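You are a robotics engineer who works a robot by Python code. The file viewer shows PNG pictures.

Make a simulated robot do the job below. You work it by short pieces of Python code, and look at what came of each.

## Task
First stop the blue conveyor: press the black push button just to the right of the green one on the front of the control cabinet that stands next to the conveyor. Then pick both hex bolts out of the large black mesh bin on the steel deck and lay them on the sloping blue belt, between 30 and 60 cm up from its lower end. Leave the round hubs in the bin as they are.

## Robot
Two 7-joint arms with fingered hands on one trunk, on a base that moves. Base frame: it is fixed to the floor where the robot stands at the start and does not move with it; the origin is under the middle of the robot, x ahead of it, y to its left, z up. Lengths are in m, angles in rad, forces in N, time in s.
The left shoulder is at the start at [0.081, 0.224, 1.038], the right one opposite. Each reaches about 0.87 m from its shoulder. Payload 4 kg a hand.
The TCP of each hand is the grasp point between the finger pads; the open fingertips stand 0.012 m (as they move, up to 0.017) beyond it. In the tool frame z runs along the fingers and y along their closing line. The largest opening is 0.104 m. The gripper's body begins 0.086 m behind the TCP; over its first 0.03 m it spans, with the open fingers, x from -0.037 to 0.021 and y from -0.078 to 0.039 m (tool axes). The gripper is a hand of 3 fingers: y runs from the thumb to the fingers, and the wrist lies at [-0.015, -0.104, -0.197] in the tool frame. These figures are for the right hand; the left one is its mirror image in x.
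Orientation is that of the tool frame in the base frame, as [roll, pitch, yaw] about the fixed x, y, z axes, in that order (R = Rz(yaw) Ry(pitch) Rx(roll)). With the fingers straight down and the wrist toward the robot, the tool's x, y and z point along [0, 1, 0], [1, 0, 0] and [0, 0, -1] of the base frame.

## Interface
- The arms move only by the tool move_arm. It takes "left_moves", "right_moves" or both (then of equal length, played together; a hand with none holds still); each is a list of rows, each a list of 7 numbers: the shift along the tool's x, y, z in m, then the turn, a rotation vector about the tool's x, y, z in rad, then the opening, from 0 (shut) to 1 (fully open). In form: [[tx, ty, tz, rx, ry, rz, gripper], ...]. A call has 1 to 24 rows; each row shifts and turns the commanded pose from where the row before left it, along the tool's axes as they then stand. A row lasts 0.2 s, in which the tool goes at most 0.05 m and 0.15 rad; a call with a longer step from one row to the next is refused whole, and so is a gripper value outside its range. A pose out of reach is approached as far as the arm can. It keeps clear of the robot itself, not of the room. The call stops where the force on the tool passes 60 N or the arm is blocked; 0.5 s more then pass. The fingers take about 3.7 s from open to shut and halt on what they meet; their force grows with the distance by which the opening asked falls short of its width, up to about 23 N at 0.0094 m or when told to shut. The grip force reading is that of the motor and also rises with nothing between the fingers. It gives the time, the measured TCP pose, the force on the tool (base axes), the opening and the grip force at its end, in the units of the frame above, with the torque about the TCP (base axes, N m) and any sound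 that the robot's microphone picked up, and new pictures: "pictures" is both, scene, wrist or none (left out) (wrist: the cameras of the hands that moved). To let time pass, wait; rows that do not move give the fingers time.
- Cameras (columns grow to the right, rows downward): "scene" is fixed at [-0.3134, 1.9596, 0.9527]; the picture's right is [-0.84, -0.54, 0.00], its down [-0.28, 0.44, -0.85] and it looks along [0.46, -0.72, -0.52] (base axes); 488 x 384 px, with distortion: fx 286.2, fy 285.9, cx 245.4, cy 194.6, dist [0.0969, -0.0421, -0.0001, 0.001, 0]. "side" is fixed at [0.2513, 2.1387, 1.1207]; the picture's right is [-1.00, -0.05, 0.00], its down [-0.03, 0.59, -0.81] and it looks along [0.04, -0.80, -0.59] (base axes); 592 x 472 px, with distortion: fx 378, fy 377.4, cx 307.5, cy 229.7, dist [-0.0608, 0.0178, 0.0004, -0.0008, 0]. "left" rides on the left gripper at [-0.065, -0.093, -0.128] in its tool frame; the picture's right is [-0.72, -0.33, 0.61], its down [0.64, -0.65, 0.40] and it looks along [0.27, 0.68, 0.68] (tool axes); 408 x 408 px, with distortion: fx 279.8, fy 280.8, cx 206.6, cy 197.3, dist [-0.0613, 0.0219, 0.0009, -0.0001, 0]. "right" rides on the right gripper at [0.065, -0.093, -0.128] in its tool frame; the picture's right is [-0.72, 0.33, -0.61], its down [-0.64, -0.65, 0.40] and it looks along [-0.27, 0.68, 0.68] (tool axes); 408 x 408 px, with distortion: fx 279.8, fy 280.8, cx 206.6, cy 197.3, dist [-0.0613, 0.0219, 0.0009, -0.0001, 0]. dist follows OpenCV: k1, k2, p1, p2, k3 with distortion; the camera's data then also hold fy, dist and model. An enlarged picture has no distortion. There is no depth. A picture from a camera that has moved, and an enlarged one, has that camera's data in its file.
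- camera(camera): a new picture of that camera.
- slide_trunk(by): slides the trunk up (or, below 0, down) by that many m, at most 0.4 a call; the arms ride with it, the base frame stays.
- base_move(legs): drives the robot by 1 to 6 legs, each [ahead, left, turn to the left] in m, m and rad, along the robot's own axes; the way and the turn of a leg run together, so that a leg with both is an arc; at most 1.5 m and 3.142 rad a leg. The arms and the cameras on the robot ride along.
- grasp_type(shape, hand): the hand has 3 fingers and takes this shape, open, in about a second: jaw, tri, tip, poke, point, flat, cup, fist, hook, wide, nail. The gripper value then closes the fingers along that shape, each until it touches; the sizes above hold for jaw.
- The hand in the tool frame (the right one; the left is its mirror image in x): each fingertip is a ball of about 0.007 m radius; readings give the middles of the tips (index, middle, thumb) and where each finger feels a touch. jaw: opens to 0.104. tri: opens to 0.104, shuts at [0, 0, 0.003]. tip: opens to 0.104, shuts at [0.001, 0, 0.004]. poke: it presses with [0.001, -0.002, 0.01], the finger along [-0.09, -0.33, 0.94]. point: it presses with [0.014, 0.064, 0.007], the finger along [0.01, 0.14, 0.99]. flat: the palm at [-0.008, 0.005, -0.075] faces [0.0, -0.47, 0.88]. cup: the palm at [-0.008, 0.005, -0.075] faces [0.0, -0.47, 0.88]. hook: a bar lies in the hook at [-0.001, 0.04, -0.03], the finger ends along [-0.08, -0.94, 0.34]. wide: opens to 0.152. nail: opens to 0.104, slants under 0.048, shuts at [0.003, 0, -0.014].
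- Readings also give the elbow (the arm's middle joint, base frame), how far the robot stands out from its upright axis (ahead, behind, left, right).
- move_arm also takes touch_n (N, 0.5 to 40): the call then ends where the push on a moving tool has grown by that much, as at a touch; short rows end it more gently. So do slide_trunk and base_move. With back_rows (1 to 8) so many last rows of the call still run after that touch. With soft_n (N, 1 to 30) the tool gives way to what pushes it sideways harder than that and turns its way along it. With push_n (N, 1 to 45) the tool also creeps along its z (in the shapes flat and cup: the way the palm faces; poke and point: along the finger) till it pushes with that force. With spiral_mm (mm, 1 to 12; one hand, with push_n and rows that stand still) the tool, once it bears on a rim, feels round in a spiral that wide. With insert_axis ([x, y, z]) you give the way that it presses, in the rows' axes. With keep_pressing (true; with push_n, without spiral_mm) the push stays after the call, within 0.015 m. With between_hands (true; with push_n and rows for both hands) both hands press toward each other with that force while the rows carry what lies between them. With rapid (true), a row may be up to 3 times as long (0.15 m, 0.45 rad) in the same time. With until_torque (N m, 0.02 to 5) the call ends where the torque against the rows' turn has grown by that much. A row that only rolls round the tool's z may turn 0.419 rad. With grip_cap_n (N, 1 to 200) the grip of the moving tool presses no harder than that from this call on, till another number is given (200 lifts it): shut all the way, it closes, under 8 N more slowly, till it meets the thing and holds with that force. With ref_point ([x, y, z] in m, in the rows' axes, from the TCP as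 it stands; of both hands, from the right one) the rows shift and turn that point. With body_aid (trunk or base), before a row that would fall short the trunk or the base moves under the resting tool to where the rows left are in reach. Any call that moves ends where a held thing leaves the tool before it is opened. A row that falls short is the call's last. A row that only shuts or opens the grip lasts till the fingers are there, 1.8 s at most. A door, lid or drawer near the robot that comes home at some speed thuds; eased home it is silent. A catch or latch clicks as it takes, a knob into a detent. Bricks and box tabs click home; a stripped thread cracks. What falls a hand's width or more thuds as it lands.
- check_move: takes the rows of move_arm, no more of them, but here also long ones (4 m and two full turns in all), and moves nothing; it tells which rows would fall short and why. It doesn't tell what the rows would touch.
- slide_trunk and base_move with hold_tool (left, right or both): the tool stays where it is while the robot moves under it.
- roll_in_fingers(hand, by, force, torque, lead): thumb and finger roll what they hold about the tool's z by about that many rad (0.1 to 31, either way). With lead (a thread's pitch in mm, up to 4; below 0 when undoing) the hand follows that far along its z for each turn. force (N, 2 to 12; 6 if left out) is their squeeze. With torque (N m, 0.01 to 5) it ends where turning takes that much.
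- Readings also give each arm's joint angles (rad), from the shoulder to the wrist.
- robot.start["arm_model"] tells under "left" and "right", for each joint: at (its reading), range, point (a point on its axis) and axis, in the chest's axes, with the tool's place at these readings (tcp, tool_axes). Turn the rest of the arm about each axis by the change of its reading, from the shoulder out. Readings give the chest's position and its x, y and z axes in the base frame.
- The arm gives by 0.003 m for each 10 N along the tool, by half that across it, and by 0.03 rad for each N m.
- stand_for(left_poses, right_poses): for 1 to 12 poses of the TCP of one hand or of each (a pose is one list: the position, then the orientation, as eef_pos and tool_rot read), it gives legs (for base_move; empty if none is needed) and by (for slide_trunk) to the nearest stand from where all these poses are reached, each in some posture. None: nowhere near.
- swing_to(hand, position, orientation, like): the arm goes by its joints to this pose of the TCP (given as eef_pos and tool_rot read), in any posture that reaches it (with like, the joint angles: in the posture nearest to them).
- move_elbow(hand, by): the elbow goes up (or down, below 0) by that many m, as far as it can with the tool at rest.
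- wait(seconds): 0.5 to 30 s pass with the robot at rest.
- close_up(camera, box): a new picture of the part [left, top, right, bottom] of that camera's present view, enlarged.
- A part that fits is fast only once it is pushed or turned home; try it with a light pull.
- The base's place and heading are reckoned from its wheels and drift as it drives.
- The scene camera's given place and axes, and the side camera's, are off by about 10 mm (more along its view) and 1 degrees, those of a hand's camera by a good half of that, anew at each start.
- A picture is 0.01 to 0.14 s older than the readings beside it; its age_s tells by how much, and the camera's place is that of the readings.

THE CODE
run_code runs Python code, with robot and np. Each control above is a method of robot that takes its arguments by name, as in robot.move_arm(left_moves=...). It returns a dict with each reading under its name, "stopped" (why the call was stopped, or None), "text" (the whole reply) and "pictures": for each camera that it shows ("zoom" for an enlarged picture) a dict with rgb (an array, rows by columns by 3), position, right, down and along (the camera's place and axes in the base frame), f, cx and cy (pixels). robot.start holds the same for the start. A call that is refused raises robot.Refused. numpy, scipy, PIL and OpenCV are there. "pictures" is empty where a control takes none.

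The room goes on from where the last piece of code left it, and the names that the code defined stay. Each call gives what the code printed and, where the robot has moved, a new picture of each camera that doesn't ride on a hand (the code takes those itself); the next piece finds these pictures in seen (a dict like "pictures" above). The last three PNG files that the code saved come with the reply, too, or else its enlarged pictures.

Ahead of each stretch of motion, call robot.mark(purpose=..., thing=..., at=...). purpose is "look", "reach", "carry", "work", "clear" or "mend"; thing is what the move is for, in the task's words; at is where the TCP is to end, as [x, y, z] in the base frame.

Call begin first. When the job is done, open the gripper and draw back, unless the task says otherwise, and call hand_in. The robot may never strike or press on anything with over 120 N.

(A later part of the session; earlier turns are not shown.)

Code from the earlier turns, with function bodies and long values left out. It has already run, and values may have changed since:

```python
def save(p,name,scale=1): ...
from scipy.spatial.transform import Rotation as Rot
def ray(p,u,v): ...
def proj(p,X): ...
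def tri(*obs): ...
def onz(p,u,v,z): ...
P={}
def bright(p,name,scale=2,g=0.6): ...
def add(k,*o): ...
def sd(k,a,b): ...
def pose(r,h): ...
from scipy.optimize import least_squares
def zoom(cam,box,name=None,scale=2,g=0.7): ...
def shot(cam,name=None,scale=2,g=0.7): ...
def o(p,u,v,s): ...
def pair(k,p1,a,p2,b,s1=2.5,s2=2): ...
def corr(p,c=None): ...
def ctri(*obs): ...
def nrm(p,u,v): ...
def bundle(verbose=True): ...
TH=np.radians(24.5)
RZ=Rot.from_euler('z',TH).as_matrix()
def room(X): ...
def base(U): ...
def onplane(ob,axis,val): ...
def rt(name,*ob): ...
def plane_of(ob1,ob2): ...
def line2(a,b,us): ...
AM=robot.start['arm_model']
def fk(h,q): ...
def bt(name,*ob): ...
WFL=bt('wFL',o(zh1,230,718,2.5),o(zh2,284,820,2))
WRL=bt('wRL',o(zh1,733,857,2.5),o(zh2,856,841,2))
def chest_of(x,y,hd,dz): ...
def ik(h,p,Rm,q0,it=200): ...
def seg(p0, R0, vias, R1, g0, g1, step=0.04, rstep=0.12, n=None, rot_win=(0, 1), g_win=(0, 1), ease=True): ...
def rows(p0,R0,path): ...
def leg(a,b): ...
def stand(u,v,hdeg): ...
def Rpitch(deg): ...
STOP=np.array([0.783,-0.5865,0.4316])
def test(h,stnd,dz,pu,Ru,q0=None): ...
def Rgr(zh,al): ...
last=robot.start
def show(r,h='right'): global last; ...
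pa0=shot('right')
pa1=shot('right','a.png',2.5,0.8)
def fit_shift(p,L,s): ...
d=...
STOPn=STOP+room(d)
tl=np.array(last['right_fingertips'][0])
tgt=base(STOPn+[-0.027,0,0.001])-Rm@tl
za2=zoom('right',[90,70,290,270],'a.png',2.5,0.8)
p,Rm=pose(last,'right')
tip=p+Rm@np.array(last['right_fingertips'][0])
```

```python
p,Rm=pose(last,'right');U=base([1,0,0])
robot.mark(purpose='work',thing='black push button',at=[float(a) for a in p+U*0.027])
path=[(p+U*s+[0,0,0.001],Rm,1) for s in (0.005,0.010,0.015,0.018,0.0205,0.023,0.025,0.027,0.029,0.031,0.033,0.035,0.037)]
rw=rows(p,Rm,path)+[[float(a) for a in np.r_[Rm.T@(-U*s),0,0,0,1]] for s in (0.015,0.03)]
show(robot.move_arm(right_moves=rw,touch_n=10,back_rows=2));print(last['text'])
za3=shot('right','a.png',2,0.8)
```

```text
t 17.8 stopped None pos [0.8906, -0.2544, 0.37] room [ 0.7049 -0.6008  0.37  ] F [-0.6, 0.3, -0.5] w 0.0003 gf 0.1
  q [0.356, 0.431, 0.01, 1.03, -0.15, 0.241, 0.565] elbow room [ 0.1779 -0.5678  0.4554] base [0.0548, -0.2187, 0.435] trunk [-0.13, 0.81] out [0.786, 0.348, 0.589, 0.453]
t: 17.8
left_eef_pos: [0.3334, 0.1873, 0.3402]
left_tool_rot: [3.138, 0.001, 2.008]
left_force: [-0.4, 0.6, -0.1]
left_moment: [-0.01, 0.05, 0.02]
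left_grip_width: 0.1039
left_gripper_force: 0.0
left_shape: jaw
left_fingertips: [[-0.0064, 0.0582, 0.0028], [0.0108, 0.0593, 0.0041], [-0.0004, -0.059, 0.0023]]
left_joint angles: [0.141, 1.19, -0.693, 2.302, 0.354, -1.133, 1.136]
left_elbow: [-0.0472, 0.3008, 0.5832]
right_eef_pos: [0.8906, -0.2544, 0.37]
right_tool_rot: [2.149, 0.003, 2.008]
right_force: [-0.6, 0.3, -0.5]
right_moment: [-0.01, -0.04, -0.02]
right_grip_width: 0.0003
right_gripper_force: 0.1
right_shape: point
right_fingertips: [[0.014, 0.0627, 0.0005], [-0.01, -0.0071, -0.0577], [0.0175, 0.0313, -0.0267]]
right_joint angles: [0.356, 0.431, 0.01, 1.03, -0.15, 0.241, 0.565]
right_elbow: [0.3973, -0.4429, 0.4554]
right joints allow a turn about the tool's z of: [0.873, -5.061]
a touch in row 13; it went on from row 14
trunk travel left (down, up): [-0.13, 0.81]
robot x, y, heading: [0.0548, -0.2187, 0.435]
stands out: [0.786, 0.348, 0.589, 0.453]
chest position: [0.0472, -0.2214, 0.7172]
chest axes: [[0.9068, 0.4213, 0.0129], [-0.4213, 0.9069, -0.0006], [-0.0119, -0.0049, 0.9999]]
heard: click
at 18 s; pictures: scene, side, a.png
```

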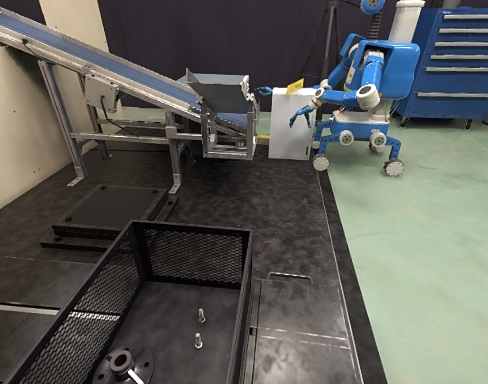

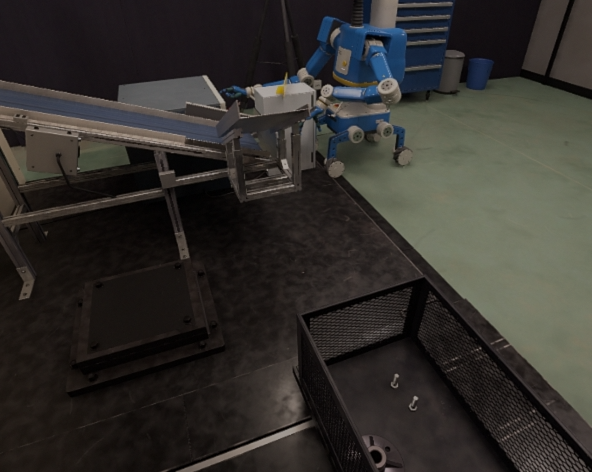

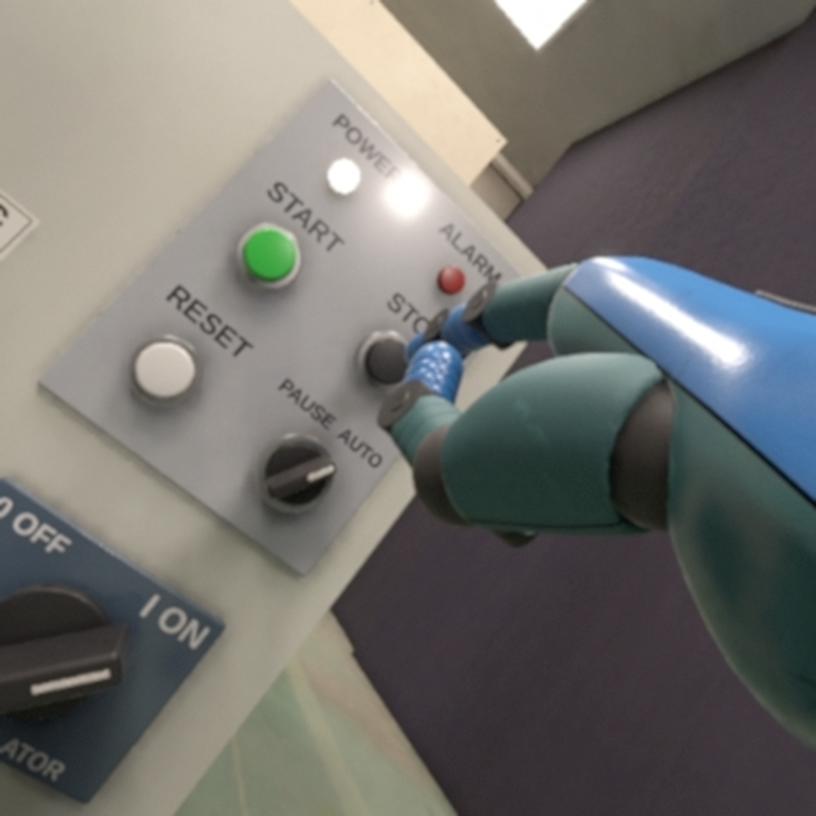

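```python
belt0=zoom('side',[100,90,240,170]);t_belt0=last['t']
def rframe(r=None):
    r=last if r is None else r;x,y,hd=r['robot x, y, heading'];return np.array([x,y,0]),Rot.from_euler('z',hd).as_matrix()
p,Rm=pose(last,'right');c0,Rb=rframe()
tgt=c0+Rb@[0.53,-0.38,0.68];R1=Rot.from_euler('z',-20,degrees=True).as_matrix()@Rm
robot.mark(purpose='clear',thing='black push button',at=[float(a) for a in tgt])
rm=rows(p,Rm,seg(p,Rm,[p-U*0.12,tgt],R1,1,1,step=0.045))
c=robot.check_move(right_moves=rm);print(c['text'])
assert 'every row' in c['text']
show(robot.move_arm(right_moves=rm))
def links(r=None,h='right'):
    r=last if r is None else r
    C=np.array(r['chest axes']).T;cp=np.array(r['chest position']);pt,_,ps=fk(h,r[h+'_joint angles']);off=np.array(r[h+'_eef_pos'])-(cp+C@pt)
    return np.array([room(cp+C@x+off) for x in ps])
print(links()[[1,3,5]])
zw1=zoom('scene',[300,130,420,200],'a.png',2.5,0.7);zw2=zoom('side',[315,125,425,200],'b.png',2,0.6)
c0,Rb=rframe()
for W in (WFL,WRL): print(proj(corr(zw1),c0+Rb@W)*2.5,proj(corr(zw2),c0+Rb@W)*2)
```

```text
every row is in reach
right fingertips at the last pose, as now bent (base frame): [[0.729, -0.321, 0.735], [0.646, -0.353, 0.707], [0.689, -0.322, 0.722]]
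t 21.1 stopped None pos [0.6963, -0.3396, 0.6822] room [ 0.4928 -0.5978  0.6822] F [0.3, -1.1, -0.1] w 0.0003 gf 0.1
  q [0.094, 0.538, 0.26, 2.456, -0.049, -1.094, 0.508] elbow room [ 0.095  -0.6152  0.4478] base [0.0547, -0.2188, 0.435] trunk [-0.13, 0.81] out [0.578, 0.348, 0.589, 0.468]
[[ 0.0241 -0.4446  0.7224]
 [ 0.0848 -0.6168  0.4579]
 [ 0.2779 -0.5393  0.7029]]
[220.5919 466.107 ] [225.5363 552.0819]
[968.4725 522.1769] [962.8047 421.2603]
at 21 s; pictures: scene, side, a.png, b.png
```

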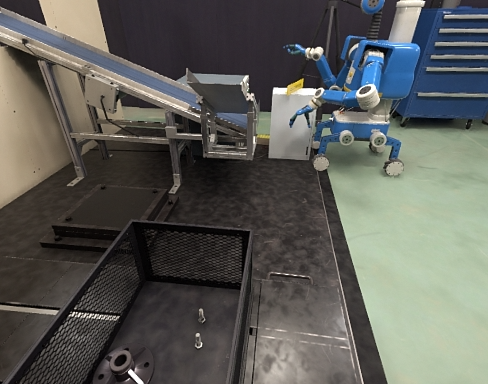

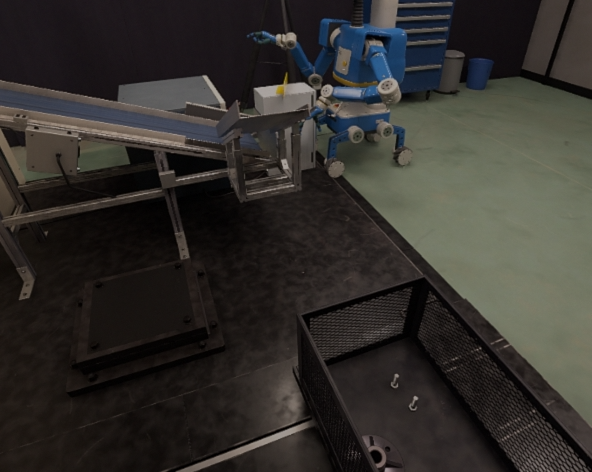

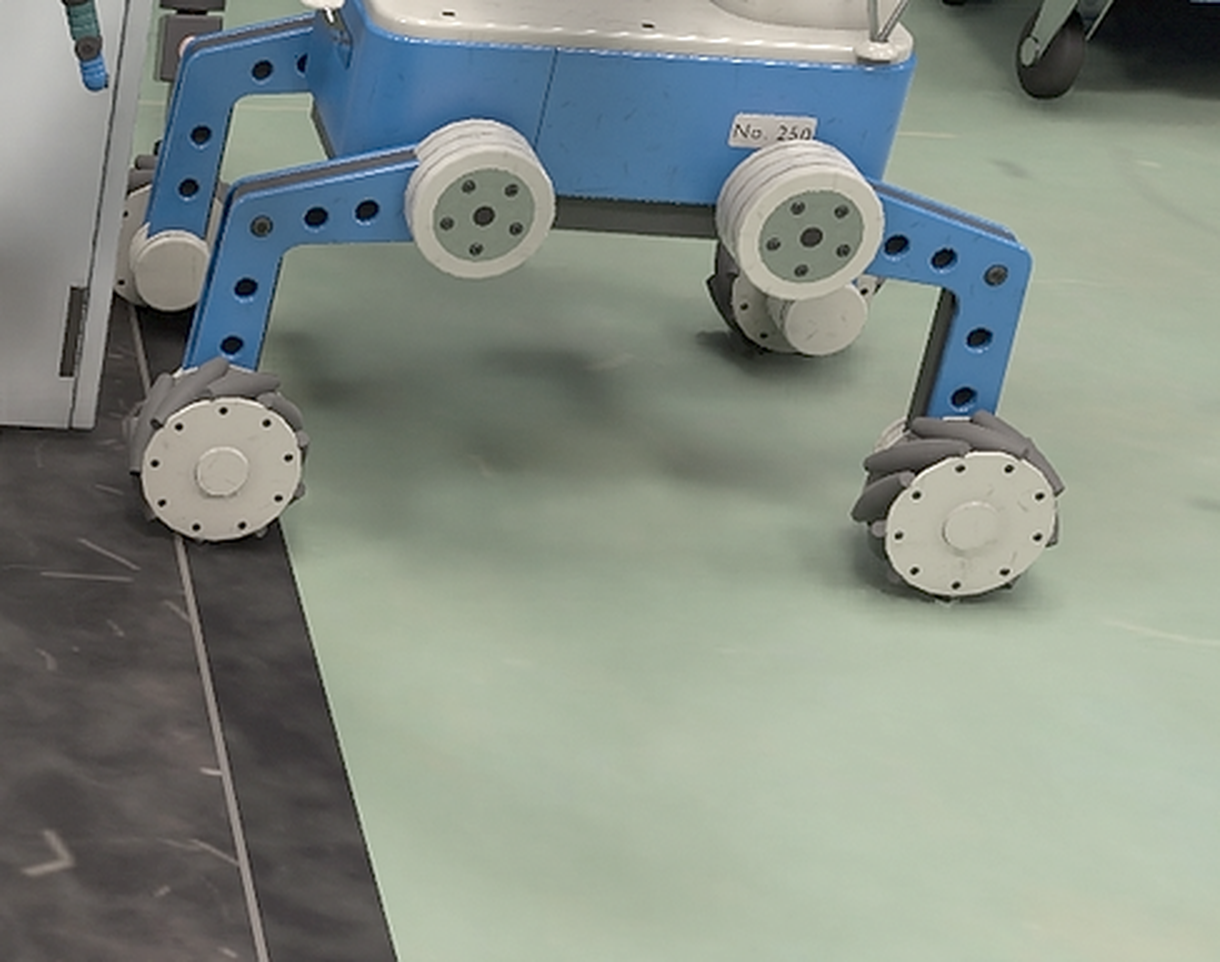

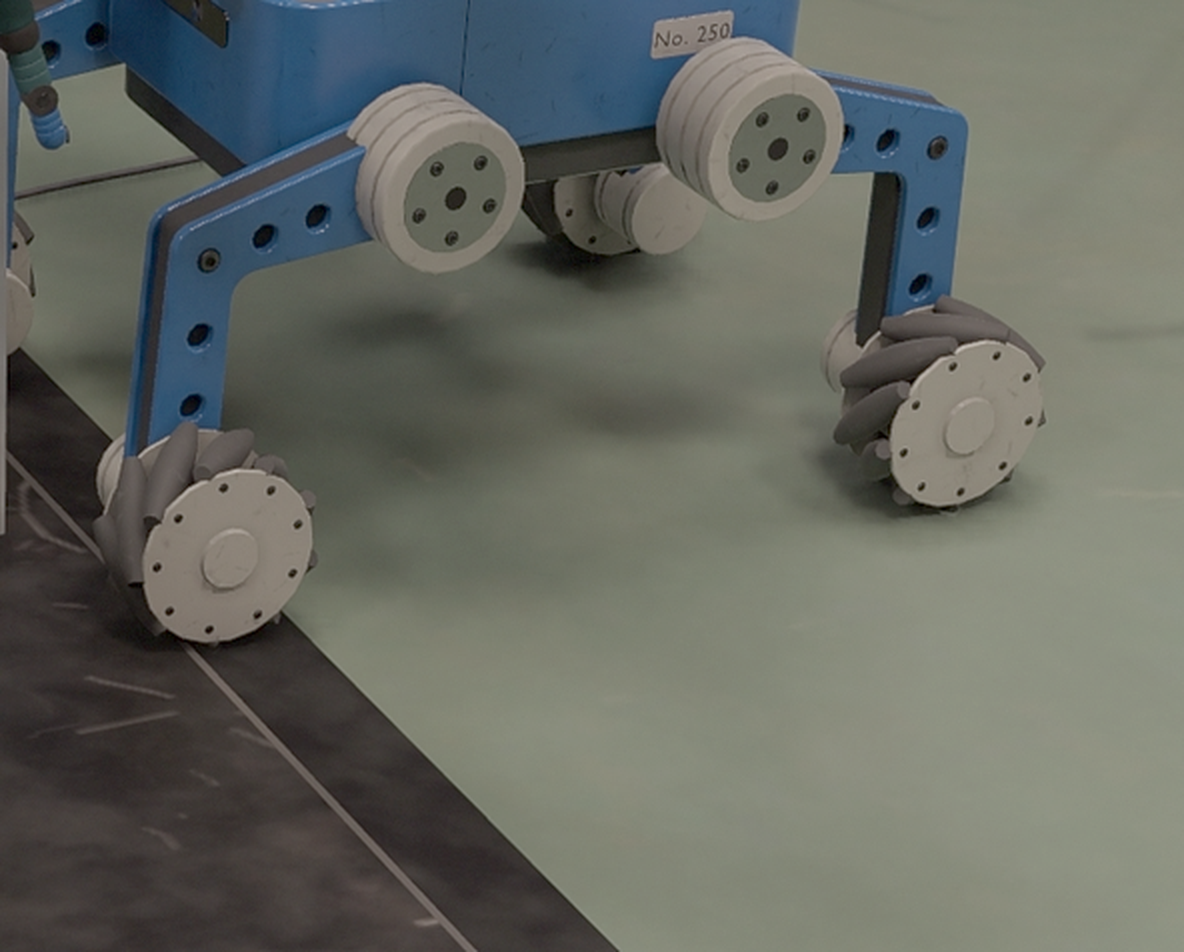

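```python
B2=np.array([0.6928,1.4895,0.238]);B1=np.array([0.7028,1.4194,0.238])
robot.mark(purpose='reach',thing='first hex bolt',at=[float(a) for a in base(B2)])
W1=stand(-0.25,0.0,0);W2=stand(-0.22,0.55,90)
lgs=[leg(last['robot x, y, heading'],W1),leg(W1,W2)];print(lgs)
show(robot.base_move(legs=lgs));print(W2)
belt1=zoom('side',[100,90,240,170])
a=np.vstack([belt0['rgb'],belt1['rgb']]).astype(float);a=np.clip((a-45)*3.2,0,255);save({'rgb':a},'a.png',1.5)
pb=shot('right','b.png',2,0.7);pc=shot('left','c.png',2,0.7)
```

```text
[[-0.2082190779461212, 0.22255509163129472, -0.007394333261389274], [0.4555309347705201, 0.40840704496667324, 1.5707963267948966]]
t 27.0 stopped None pos [-0.3027, 1.0698, 0.6788] room [0.1682 1.099  0.6788] F [-0.5, 0.6, 0.2] w 0.0003 gf 0.0
  q [0.093, 0.546, 0.279, 2.484, -0.035, -1.115, 0.506] elbow room [0.182  0.6987 0.4488] base [-0.4285, 0.4291, 1.994] trunk [-0.13, 0.81] out [0.58, 0.346, 0.591, 0.471]
[-0.4283  0.4092  1.9984]
at 27 s; pictures: scene, side, a.png, b.png, c.png
```

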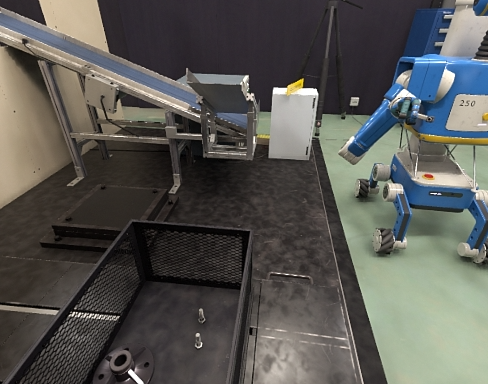

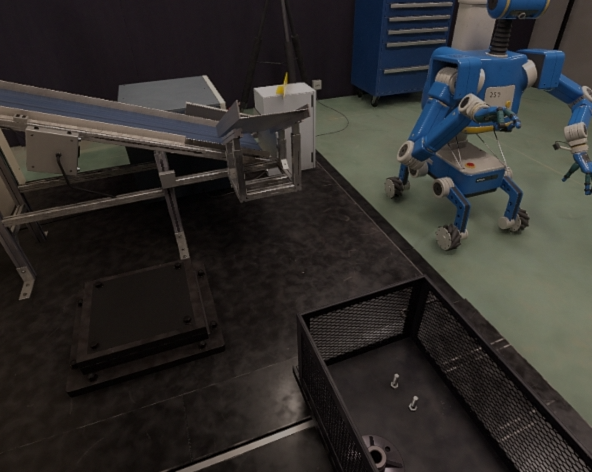

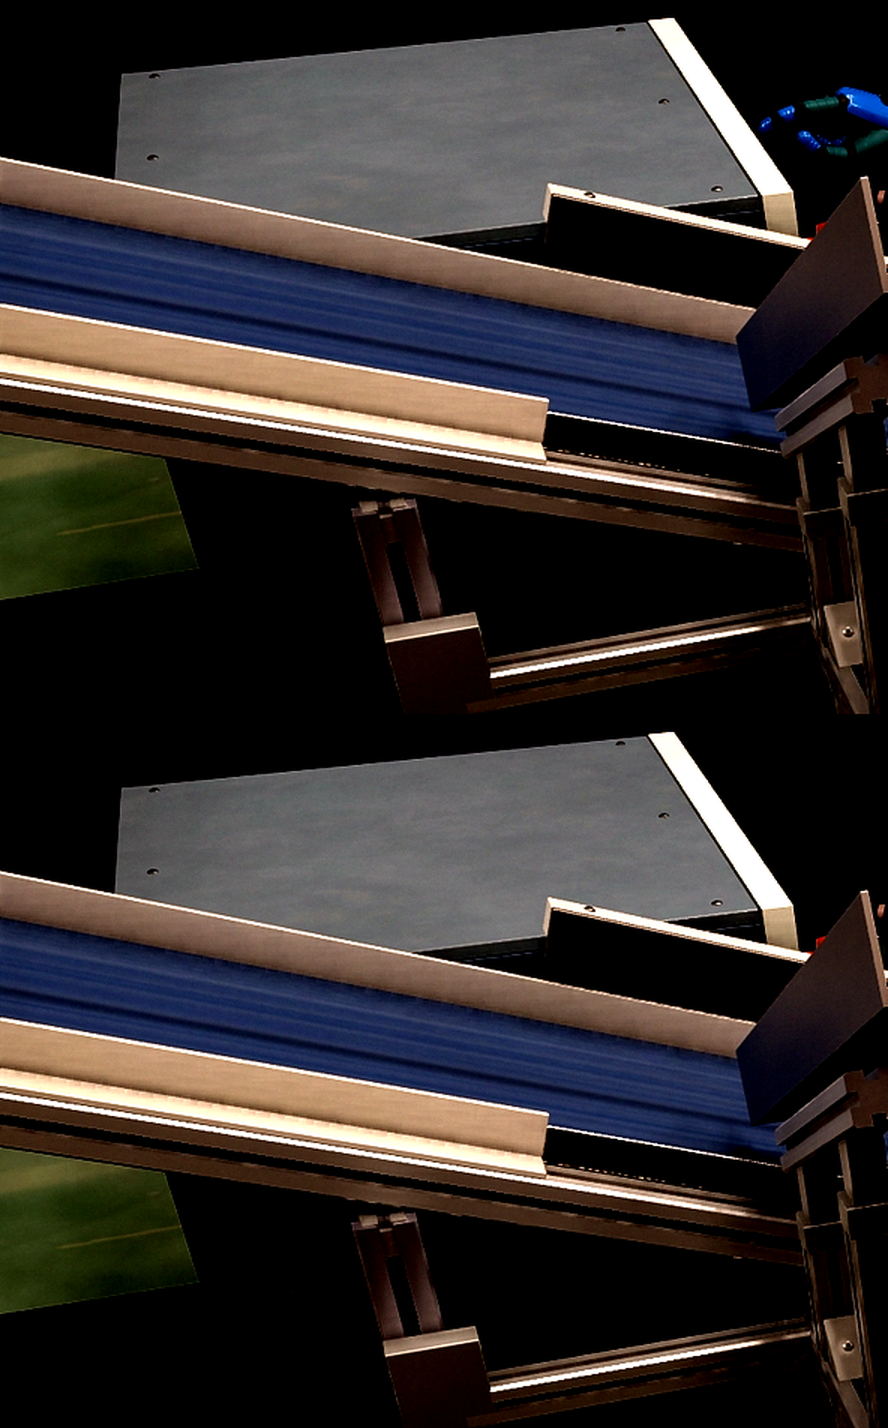

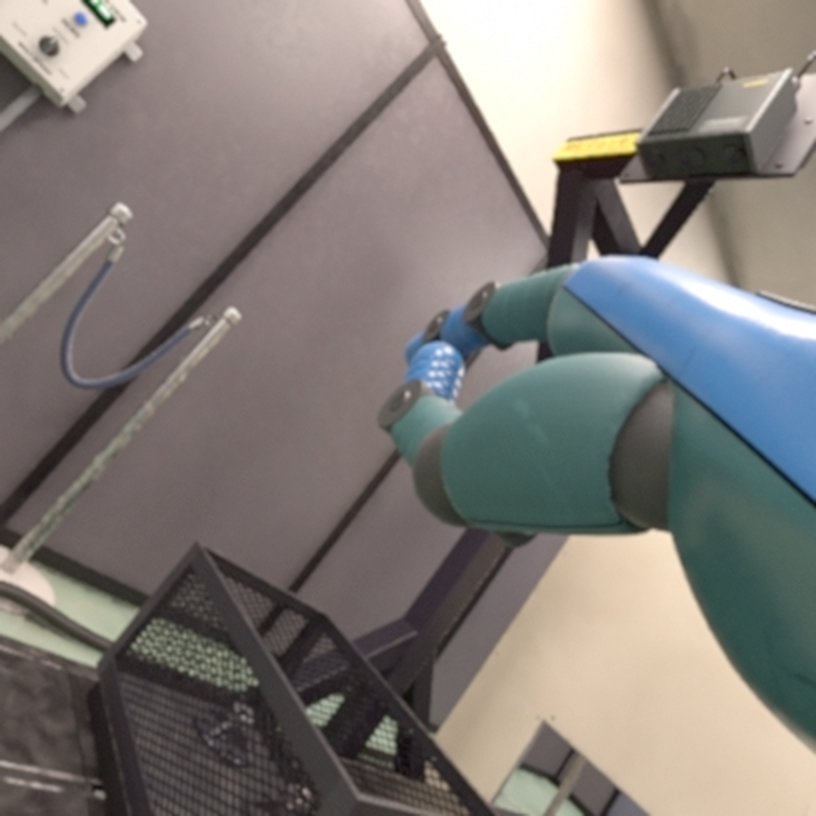

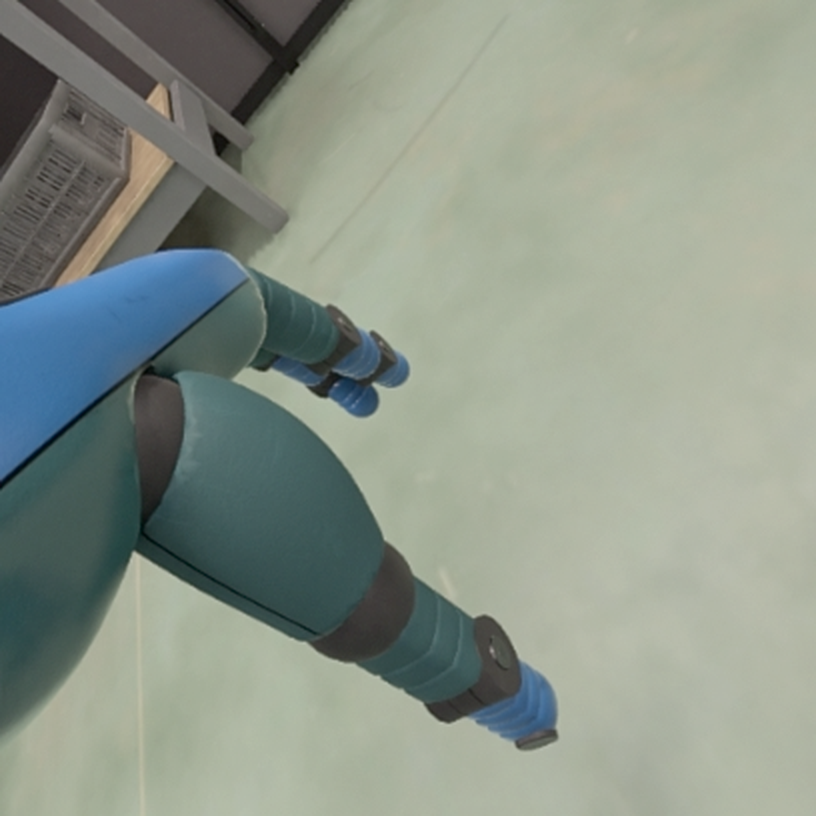

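```python
print('table leg',onplane(o(pc,280,230,2),2,0),onplane(o(pc,250,148,2),2,0),'wall',onplane(o(pc,293,72,2),2,0),onplane(o(pc,350,2,2),2,0),'corner',onplane(o(pc,815,2,2),2,0),onplane(o(pc,550,2,2),2,0))
print('post',onplane(o(pb,10,572,2),2,0.03),'hose',onplane(o(pb,10,592,2),2,0.02),'bin corners',onplane(o(pb,196,543,2),2,0.455),onplane(o(pb,325,614,2),2,0.455),onplane(o(pb,352,795,2),2,0.455))
print('deck end',onplane(o(pb,5,638,2),2,0.176))
print('sensor',onplane(o(pb,700,165,2),1,1.65),onplane(o(pb,700,165,2),0,0.75))
zw1=zoom('scene',[345,150,488,270],'a.png',2.5,0.7);zw2=zoom('side',[375,150,535,270],'b.png',2,0.6)
c0,Rb=rframe()
for W in ([0.102,-0.2,0.246],[-0.104,-0.2,0.246],[0.245,-0.232,0.062],[-0.243,-0.232,0.062]): print(proj(corr(zw1),c0+Rb@W)*2.5,proj(corr(zw2),c0+Rb@W)*2)
zw3=zoom('right',[40,255,200,408],'c.png',2.5,0.5)
```

```text
table leg [-0.6882  1.9757  0.    ] [-0.6907  2.4644  0.    ] wall [-0.4804  2.6034  0.    ] [-0.249   2.6149  0.    ] corner [-0.0023  1.3994  0.    ] [-0.0884  1.8066 -0.    ]
post [0.5076 2.4459 0.03  ] hose [0.5162 2.3759 0.02  ] bin corners [0.5192 1.8357 0.455 ] [0.8522 1.848  0.455 ] [0.5339 1.3184 0.455 ]
deck end [0.3995 1.8977 0.176 ]
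sensor [0.7659 1.65   1.641 ] [0.75   1.6349 1.6194]
[411.2023 338.9981] [477.9856 320.0789]
[321.0452 179.5786] [290.8356 181.7923]
[339.6966 731.6366] [518.531  687.0527]
[169.0602 308.926 ] [111.4665 326.9816]
at 27 s; pictures: a.png, b.png, c.png
```

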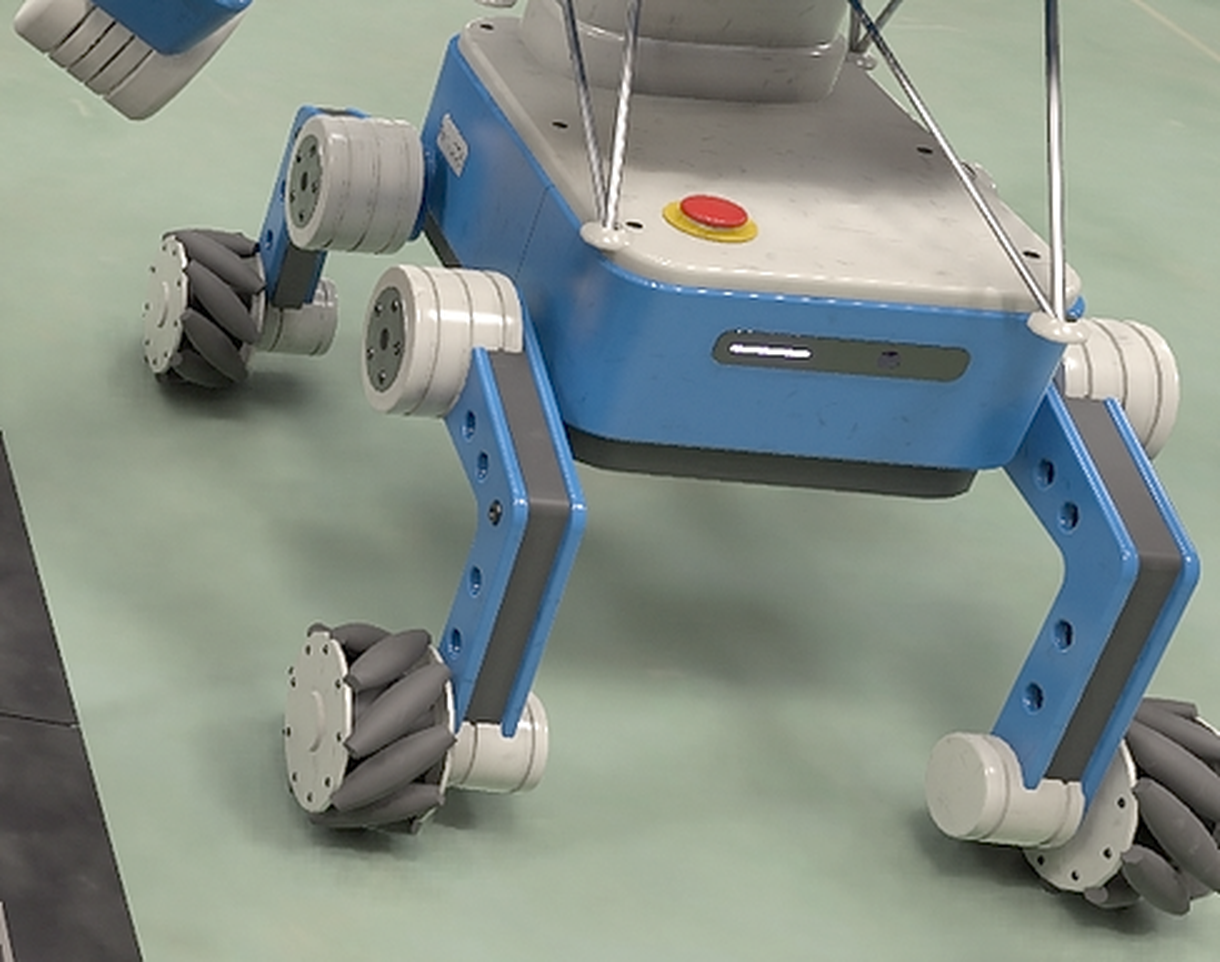

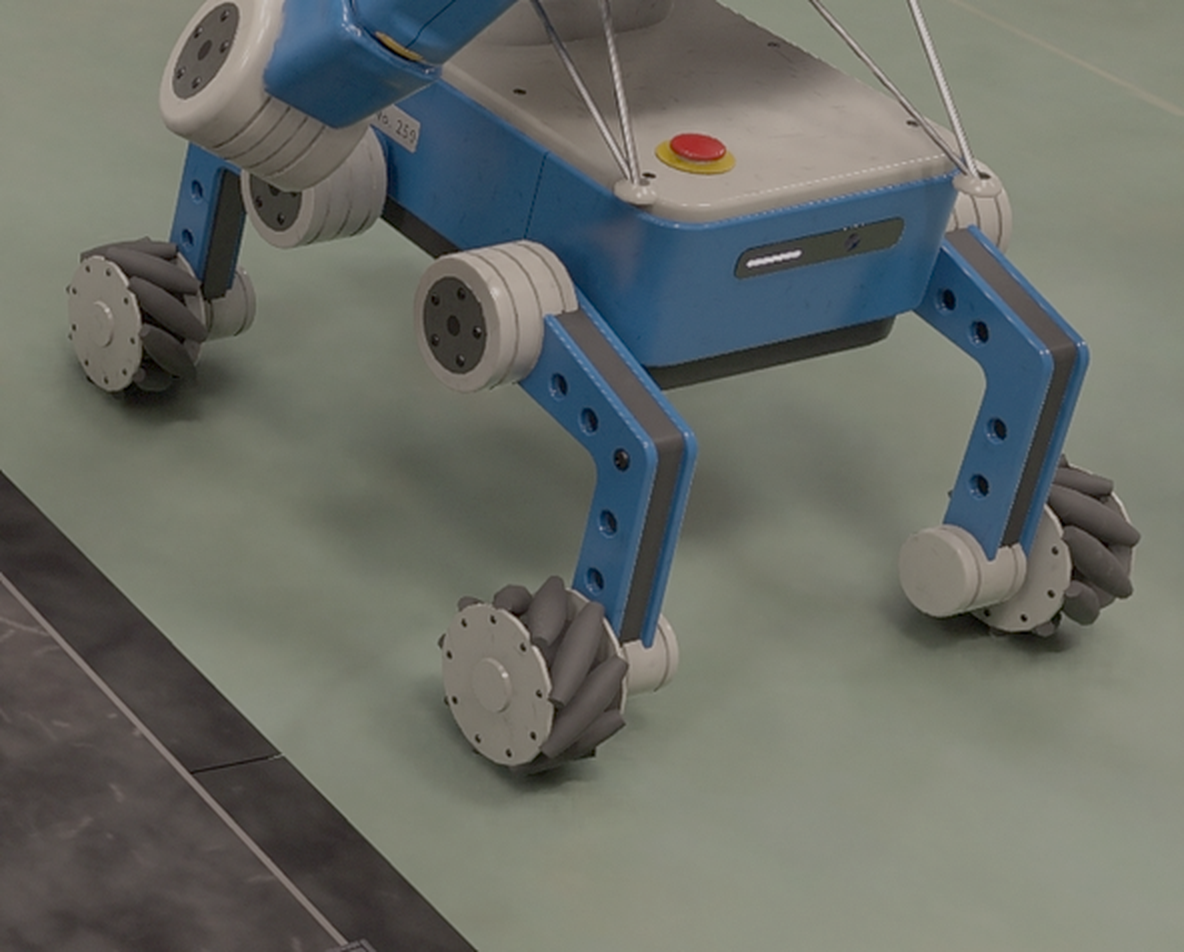

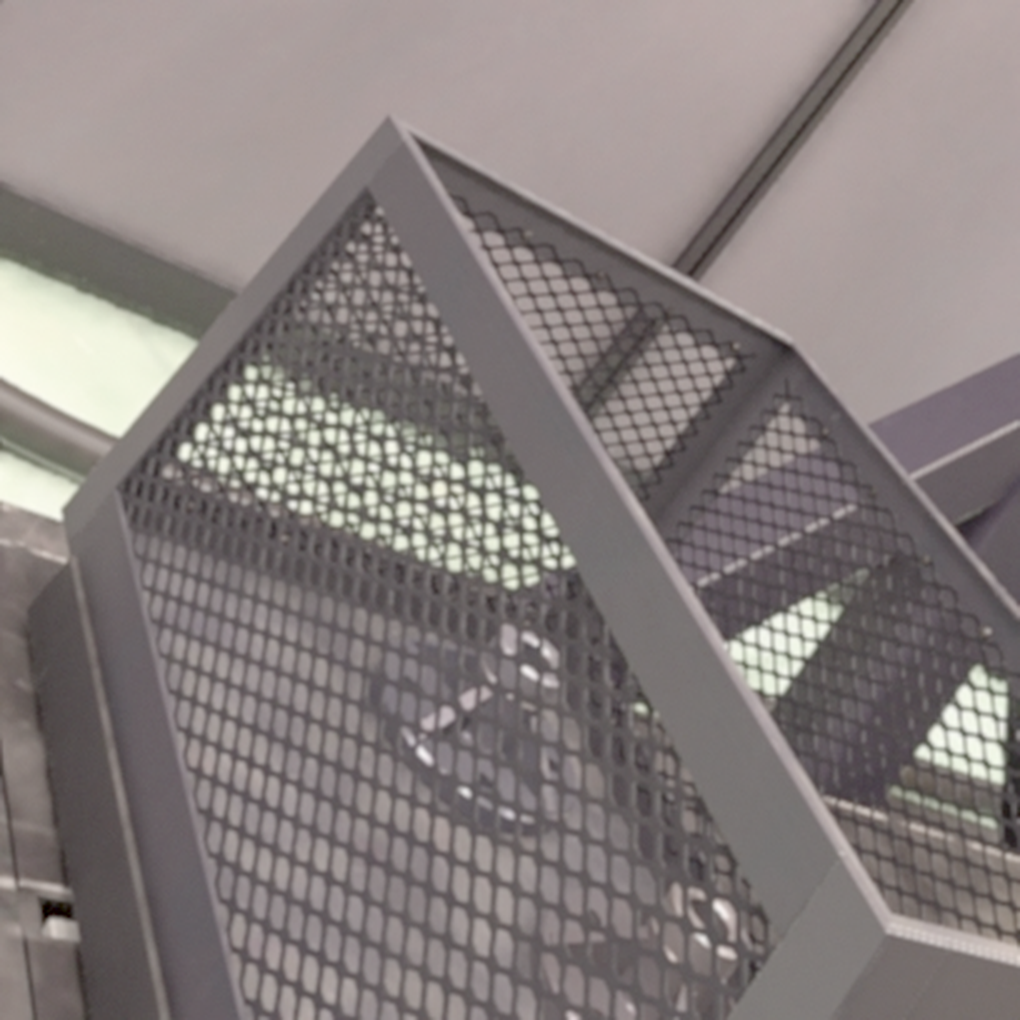

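```python
ODO=[np.eye(3),np.zeros(3)]   # true = R*odom+t (base axes)
def true(X): return ODO[0]@np.asarray(X,float)+ODO[1]
def odo(X): return ODO[0].T@(np.asarray(X,float)-ODO[1])
def to_cmd(pu,Ru=None): return odo(base(pu)) if Ru is None else (odo(base(pu)),ODO[0].T@RZ@Ru)
def troom(X): return room(true(X))
def ostand(u,v,h):
    s=stand(u,v,h);X=odo([s[0],s[1],0]);return np.array([X[0],X[1],s[2]-np.arctan2(ODO[0][1,0],ODO[0][0,0])])
def fit_base(L):
    x0=np.array(last['robot x, y, heading'])
    def f(x):
        Rb=Rot.from_euler('z',x[2]).as_matrix()
        return np.concatenate([proj(corr(ob[0]),np.r_[x[:2],0]+Rb@W)-np.array(ob[1:]) for W,ob in L])
    s=least_squares(f,x0);x=s.x
    ODO[0]=Rot.from_euler('z',x[2]-x0[2]).as_matrix();ODO[1]=np.r_[x[:2],0]-ODO[0]@np.r_[x0[:2],0]
    print('true room',room(np.r_[x[:2],0]),np.degrees(x[2]-TH),'odom',room(np.r_[x0[:2],0]),np.degrees(x0[2]-TH),np.round(s.fun,1))
HF=np.array([0.103,-0.2,0.246]);HR=np.array([-0.103,-0.2,0.246]);WF=np.array([0.244,-0.232,0.062]);WR=np.array([-0.244,-0.232,0.062])
fit_base([(HF,o(zw1,384,339,2.5)),(HR,o(zw1,304,181,2.5)),(WF,o(zw1,314,722,2.5)),(WR,o(zw1,160,304,2.5)),(HF,o(zw2,454,326,2)),(WF,o(zw2,490,686,2)),(WR,o(zw2,99,326,2))])
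print('hub2',troom(base(onplane(o(zw3,528,660,2.5),2,0.266))),'bin end',troom(base(onplane(o(pb,196,543,2),2,0.455))),troom(base(onplane(o(pb,352,795,2),2,0.455))))
GP=np.array([-0.002,0,0.0035])
Bs=stand(0.015,1.50,90)
Rg=Rgr(-68,42)
def rimclear(el,wr):
    t=np.linspace(0,1,50)[:,None];X=wr+(el-wr)*t;return np.min(np.hypot(X[:,0]-0.582,np.maximum(X[:,2]-0.455,0)))
def test(h,stnd,dz,pu,Ru,q0=None):
    c,Rb=chest_of(*stnd,dz);q,e=ik(h,Rb.T@(base(pu)-c),Rb.T@RZ@Ru,AM[h]['at'] if q0 is None else q0);ps=fk(h,q)[2]
    w=np.array([room(c+Rb@x) for x in ps]);print('e %.4f'%e,np.round(q,2),'sh',np.round(w[1],3),'el',np.round(w[3],3),'wr',np.round(w[5],3),'d %.3f'%np.linalg.norm(w[5]-w[1]),'rim %.3f'%rimclear(w[3],w[5]));return q
q=[-0.2,1.35,-1.2,1.0,-1.2,1.5,0.7]
for dz in (0,0.05,0.1,0.2,0.3): q=test('right',Bs,-0.32,B2-Rg@GP+[0,0,dz],Rg,q)
qh=q
for k in (0.25,0.5,0.75,1):
    Rk=Rg@Rot.from_rotvec(k*Rot.from_matrix(Rg.T@Rgr(0,-14)).as_rotvec()).as_matrix()
    q=test('right',stand(0.34,0.25,90),-0.15,np.array([1.02,0.24,0.71])*(1-k)+k*np.array([1.07,0.11,0.515]),Rk,q)
```

```text
true room [-0.1997  0.5674  0.    ] 88.72427283486866 odom [-0.212   0.5682  0.    ] 89.74778434908615 [ 0.7 -1.5  0.2 -1.6 -2.2  0.5 -0.9  0.4  1.5 -1.8  0.8  1.1  0.1 -0.1]
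hub2 [0.7898 1.7376 0.266 ] bin end [0.5539 1.8217 0.455 ] [0.5594 1.3043 0.455 ]
e 0.0000 [-0.03  1.35 -1.11  0.85 -1.2   1.49  0.65] sh [0.24  1.569 0.717] el [0.548 1.575 0.624] wr [0.736 1.662 0.378] d 0.607 rim 0.076
e 0.0002 [-0.1   1.53 -1.08  1.07 -1.14  1.47  0.7 ] sh [0.24  1.567 0.717] el [0.559 1.568 0.68 ] wr [0.736 1.662 0.429] d 0.581 rim 0.111
e 0.0001 [-0.16  1.69 -1.06  1.22 -1.07  1.47  0.7 ] sh [0.24  1.566 0.717] el [0.561 1.567 0.731] wr [0.736 1.662 0.478] d 0.558 rim 0.140
e 0.0000 [-0.26  1.99 -1.06  1.42 -0.9   1.46  0.61] sh [0.24  1.564 0.717] el [0.543 1.582 0.823] wr [0.736 1.662 0.578] d 0.524 rim 0.197
e 0.0000 [-0.3   2.26 -1.13  1.51 -0.74  1.49  0.44] sh [0.24  1.564 0.717] el [0.505 1.605 0.894] wr [0.736 1.662 0.678] d 0.507 rim 0.271
e 0.0000 [-0.26  2.19 -1.25  1.52 -0.79  1.3   0.06] sh [0.565 0.314 0.887] el [0.842 0.344 1.047] wr [1.061 0.368 0.814] d 0.505 rim 0.595
e 0.0000 [-0.25  2.1  -1.37  1.48 -0.79  1.12 -0.36] sh [0.565 0.315 0.887] el [0.855 0.332 1.024] wr [1.067 0.319 0.782] d 0.513 rim 0.580
e 0.0000 [-0.25  1.97 -1.49  1.35 -0.7   0.97 -0.84] sh [0.565 0.314 0.887] el [0.87  0.318 0.986] wr [1.081 0.267 0.748] d 0.537 rim 0.568
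e 0.0001 [-0.3   1.77 -1.55  1.11 -0.51  0.91 -1.4 ] sh [0.565 0.313 0.887] el [0.883 0.296 0.929] wr [1.103 0.215 0.71 ] d 0.575 rim 0.548
at 27 s; pictures: none, as the robot has not moved
```

```python
q0=np.array(last['right_joint angles']);C=np.array(last['chest axes']).T;cp=np.array(last['chest position'])
mx=0
for k in np.linspace(0,1,6):
    pt,_,ps=fk('right',q0+(qh-q0)*k);print(troom(cp+C@pt),troom(cp+C@ps[5]));mx=max(mx,troom(cp+C@pt)[0])
def rel_pose(stnd,pu,Ru):
    Rs=Rot.from_euler('z',stnd[2]).as_matrix();c0,Rb=rframe()
    return c0+Rb@Rs.T@(base(pu)-np.r_[stnd[:2],0]),Rb@Rs.T@RZ@Ru
pt,Rt=rel_pose(Bs,B2-Rg@GP+[0,0.02,0.305],Rg)
print(troom(pt),mx)
```

```text
[0.1804 1.0998 0.6779] [0.115  0.887  0.6993]
[0.1214 1.1559 0.633 ] [0.1214 0.9322 0.6349]
[0.093  1.1332 0.4877] [0.1727 0.9336 0.5499]
[0.1701 0.9909 0.3335] [0.278  0.884  0.4977]
[0.3366 0.7588 0.326 ] [0.4097 0.8013 0.5331]
[0.4639 0.553  0.5414] [0.511  0.724  0.6776]
[0.4778 0.5626 0.5469] 0.4638866038685536
at 27 s; pictures: none, as the robot has not moved
```

```python
robot.mark(purpose='reach',thing='first hex bolt',at=[float(a) for a in to_cmd(B2)])
show(robot.grasp_type(shape='jaw',hand='right'))
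try:
    show(robot.swing_to(hand='right',position=[float(a) for a in pt],orientation=[float(a) for a in Rot.from_matrix(Rt).as_euler('xyz')],like=[float(a) for a in qh]))
    print(last['text'])
except robot.Refused as e: print('refused',e)
```

```text
t 27.9 stopped None pos [-0.3025, 1.0697, 0.6789] room [0.1683 1.0988 0.6789] F [-0.1, 0.6, -0.3] w 0.0936 gf 0.0
  q [0.094, 0.546, 0.279, 2.484, -0.035, -1.114, 0.506] elbow room [0.182  0.6987 0.4488] base [-0.4284, 0.4289, 1.994] trunk [-0.13, 0.81] out [0.578, 0.346, 0.591, 0.471]
t 33.0 stopped None pos [0.1835, 0.7162, 0.5468] room [0.464  0.5756 0.5468] F [-0.1, 0.1, 1.3] w 0.0973 gf 0.1
  q [-0.286, 2.269, -1.084, 1.487, -0.749, 1.543, 0.469] elbow room [0.2745 0.6713 0.8935] base [-0.4284, 0.429, 1.994] trunk [-0.13, 0.81] out [0.499, 0.347, 0.591, 0.785]
t: 33.0
left_eef_pos: [-0.8334, 0.7119, 0.3369]
left_tool_rot: [-3.141, 0.002, -2.716]
left_force: [-0.2, 0.9, 0.3]
left_moment: [-0.03, 0.02, 0.0]
left_grip_width: 0.1039
left_gripper_force: 0.1
left_shape: jaw
left_fingertips: [[-0.0064, 0.0582, 0.0028], [0.0108, 0.0593, 0.0041], [-0.0004, -0.059, 0.0023]]
left_joint angles: [0.129, 1.206, -0.679, 2.332, 0.347, -1.138, 1.15]
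left_elbow: [-0.9504, 0.3305, 0.5886]
right_eef_pos: [0.1835, 0.7162, 0.5468]
right_tool_rot: [3.139, -0.732, -0.762]
right_force: [-0.1, 0.1, 1.3]
right_moment: [0.02, 0.01, 0.01]
right_grip_width: 0.0973
right_gripper_force: 0.1
right_shape: jaw
right_fingertips: [[0.0064, 0.0592, 0.0028], [-0.011, 0.0583, 0.0031], [-0.0005, -0.059, 0.0008]]
right_joint angles: [-0.286, 2.269, -1.084, 1.487, -0.749, 1.543, 0.469]
right_elbow: [-0.0286, 0.7247, 0.8935]
trunk travel left (down, up): [-0.13, 0.81]
robot x, y, heading: [-0.4284, 0.429, 1.994]
stands out: [0.499, 0.347, 0.591, 0.785]
chest position: [-0.4307, 0.4313, 0.7145]
chest axes: [[-0.4097, 0.9122, -0.0012], [-0.9122, -0.4097, 0.0007], [0.0002, 0.0014, 1.0]]
at 33 s; pictures: scene, side
```

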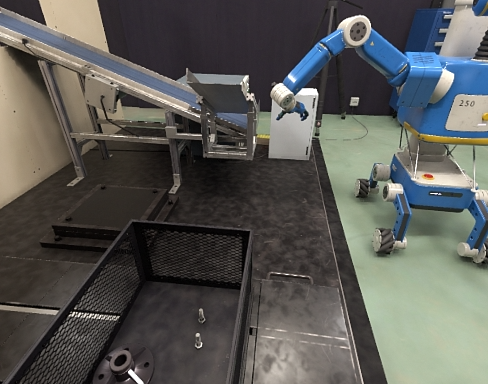

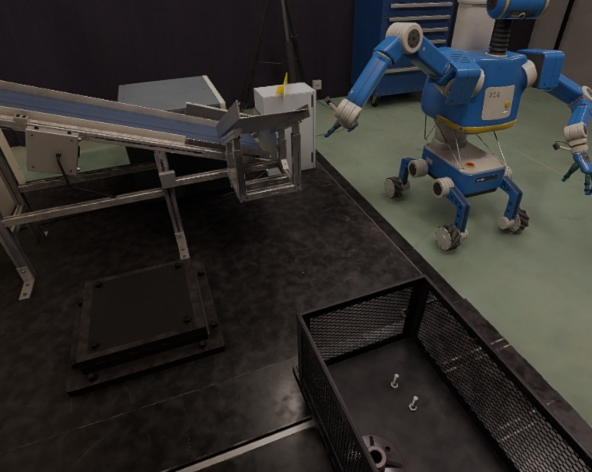

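```python
def tips(h='right',r=None):
    r=last if r is None else r;p,Rm=pose(r,h);return [p+Rm@np.array(t) for t in r[h+'_fingertips']]
zx1=zoom('scene',[250,70,332,134],'a.png',2.5,0.7);zx2=zoom('side',[295,80,393,158],'b.png',2,0.6);zx3=zoom('side',[494,130,592,208],'c.png',2,0.6)
for t in tips(): print(proj(corr(zx1),true(t))*2.5,proj(corr(zx2),true(t))*2)
for t in tips('left'): print(proj(corr(zx3),true(t))*2)
```

```text
[758.2054 689.8449] [623.065  581.9252]
[767.3847 738.8648] [647.0949 626.9786]
[412.0448 728.9648] [386.9554 690.4703]
[1108.3005  773.8082]
[1144.3643  769.6878]
[832.3741 619.8854]
at 36 s; pictures: a.png, b.png, c.png
```

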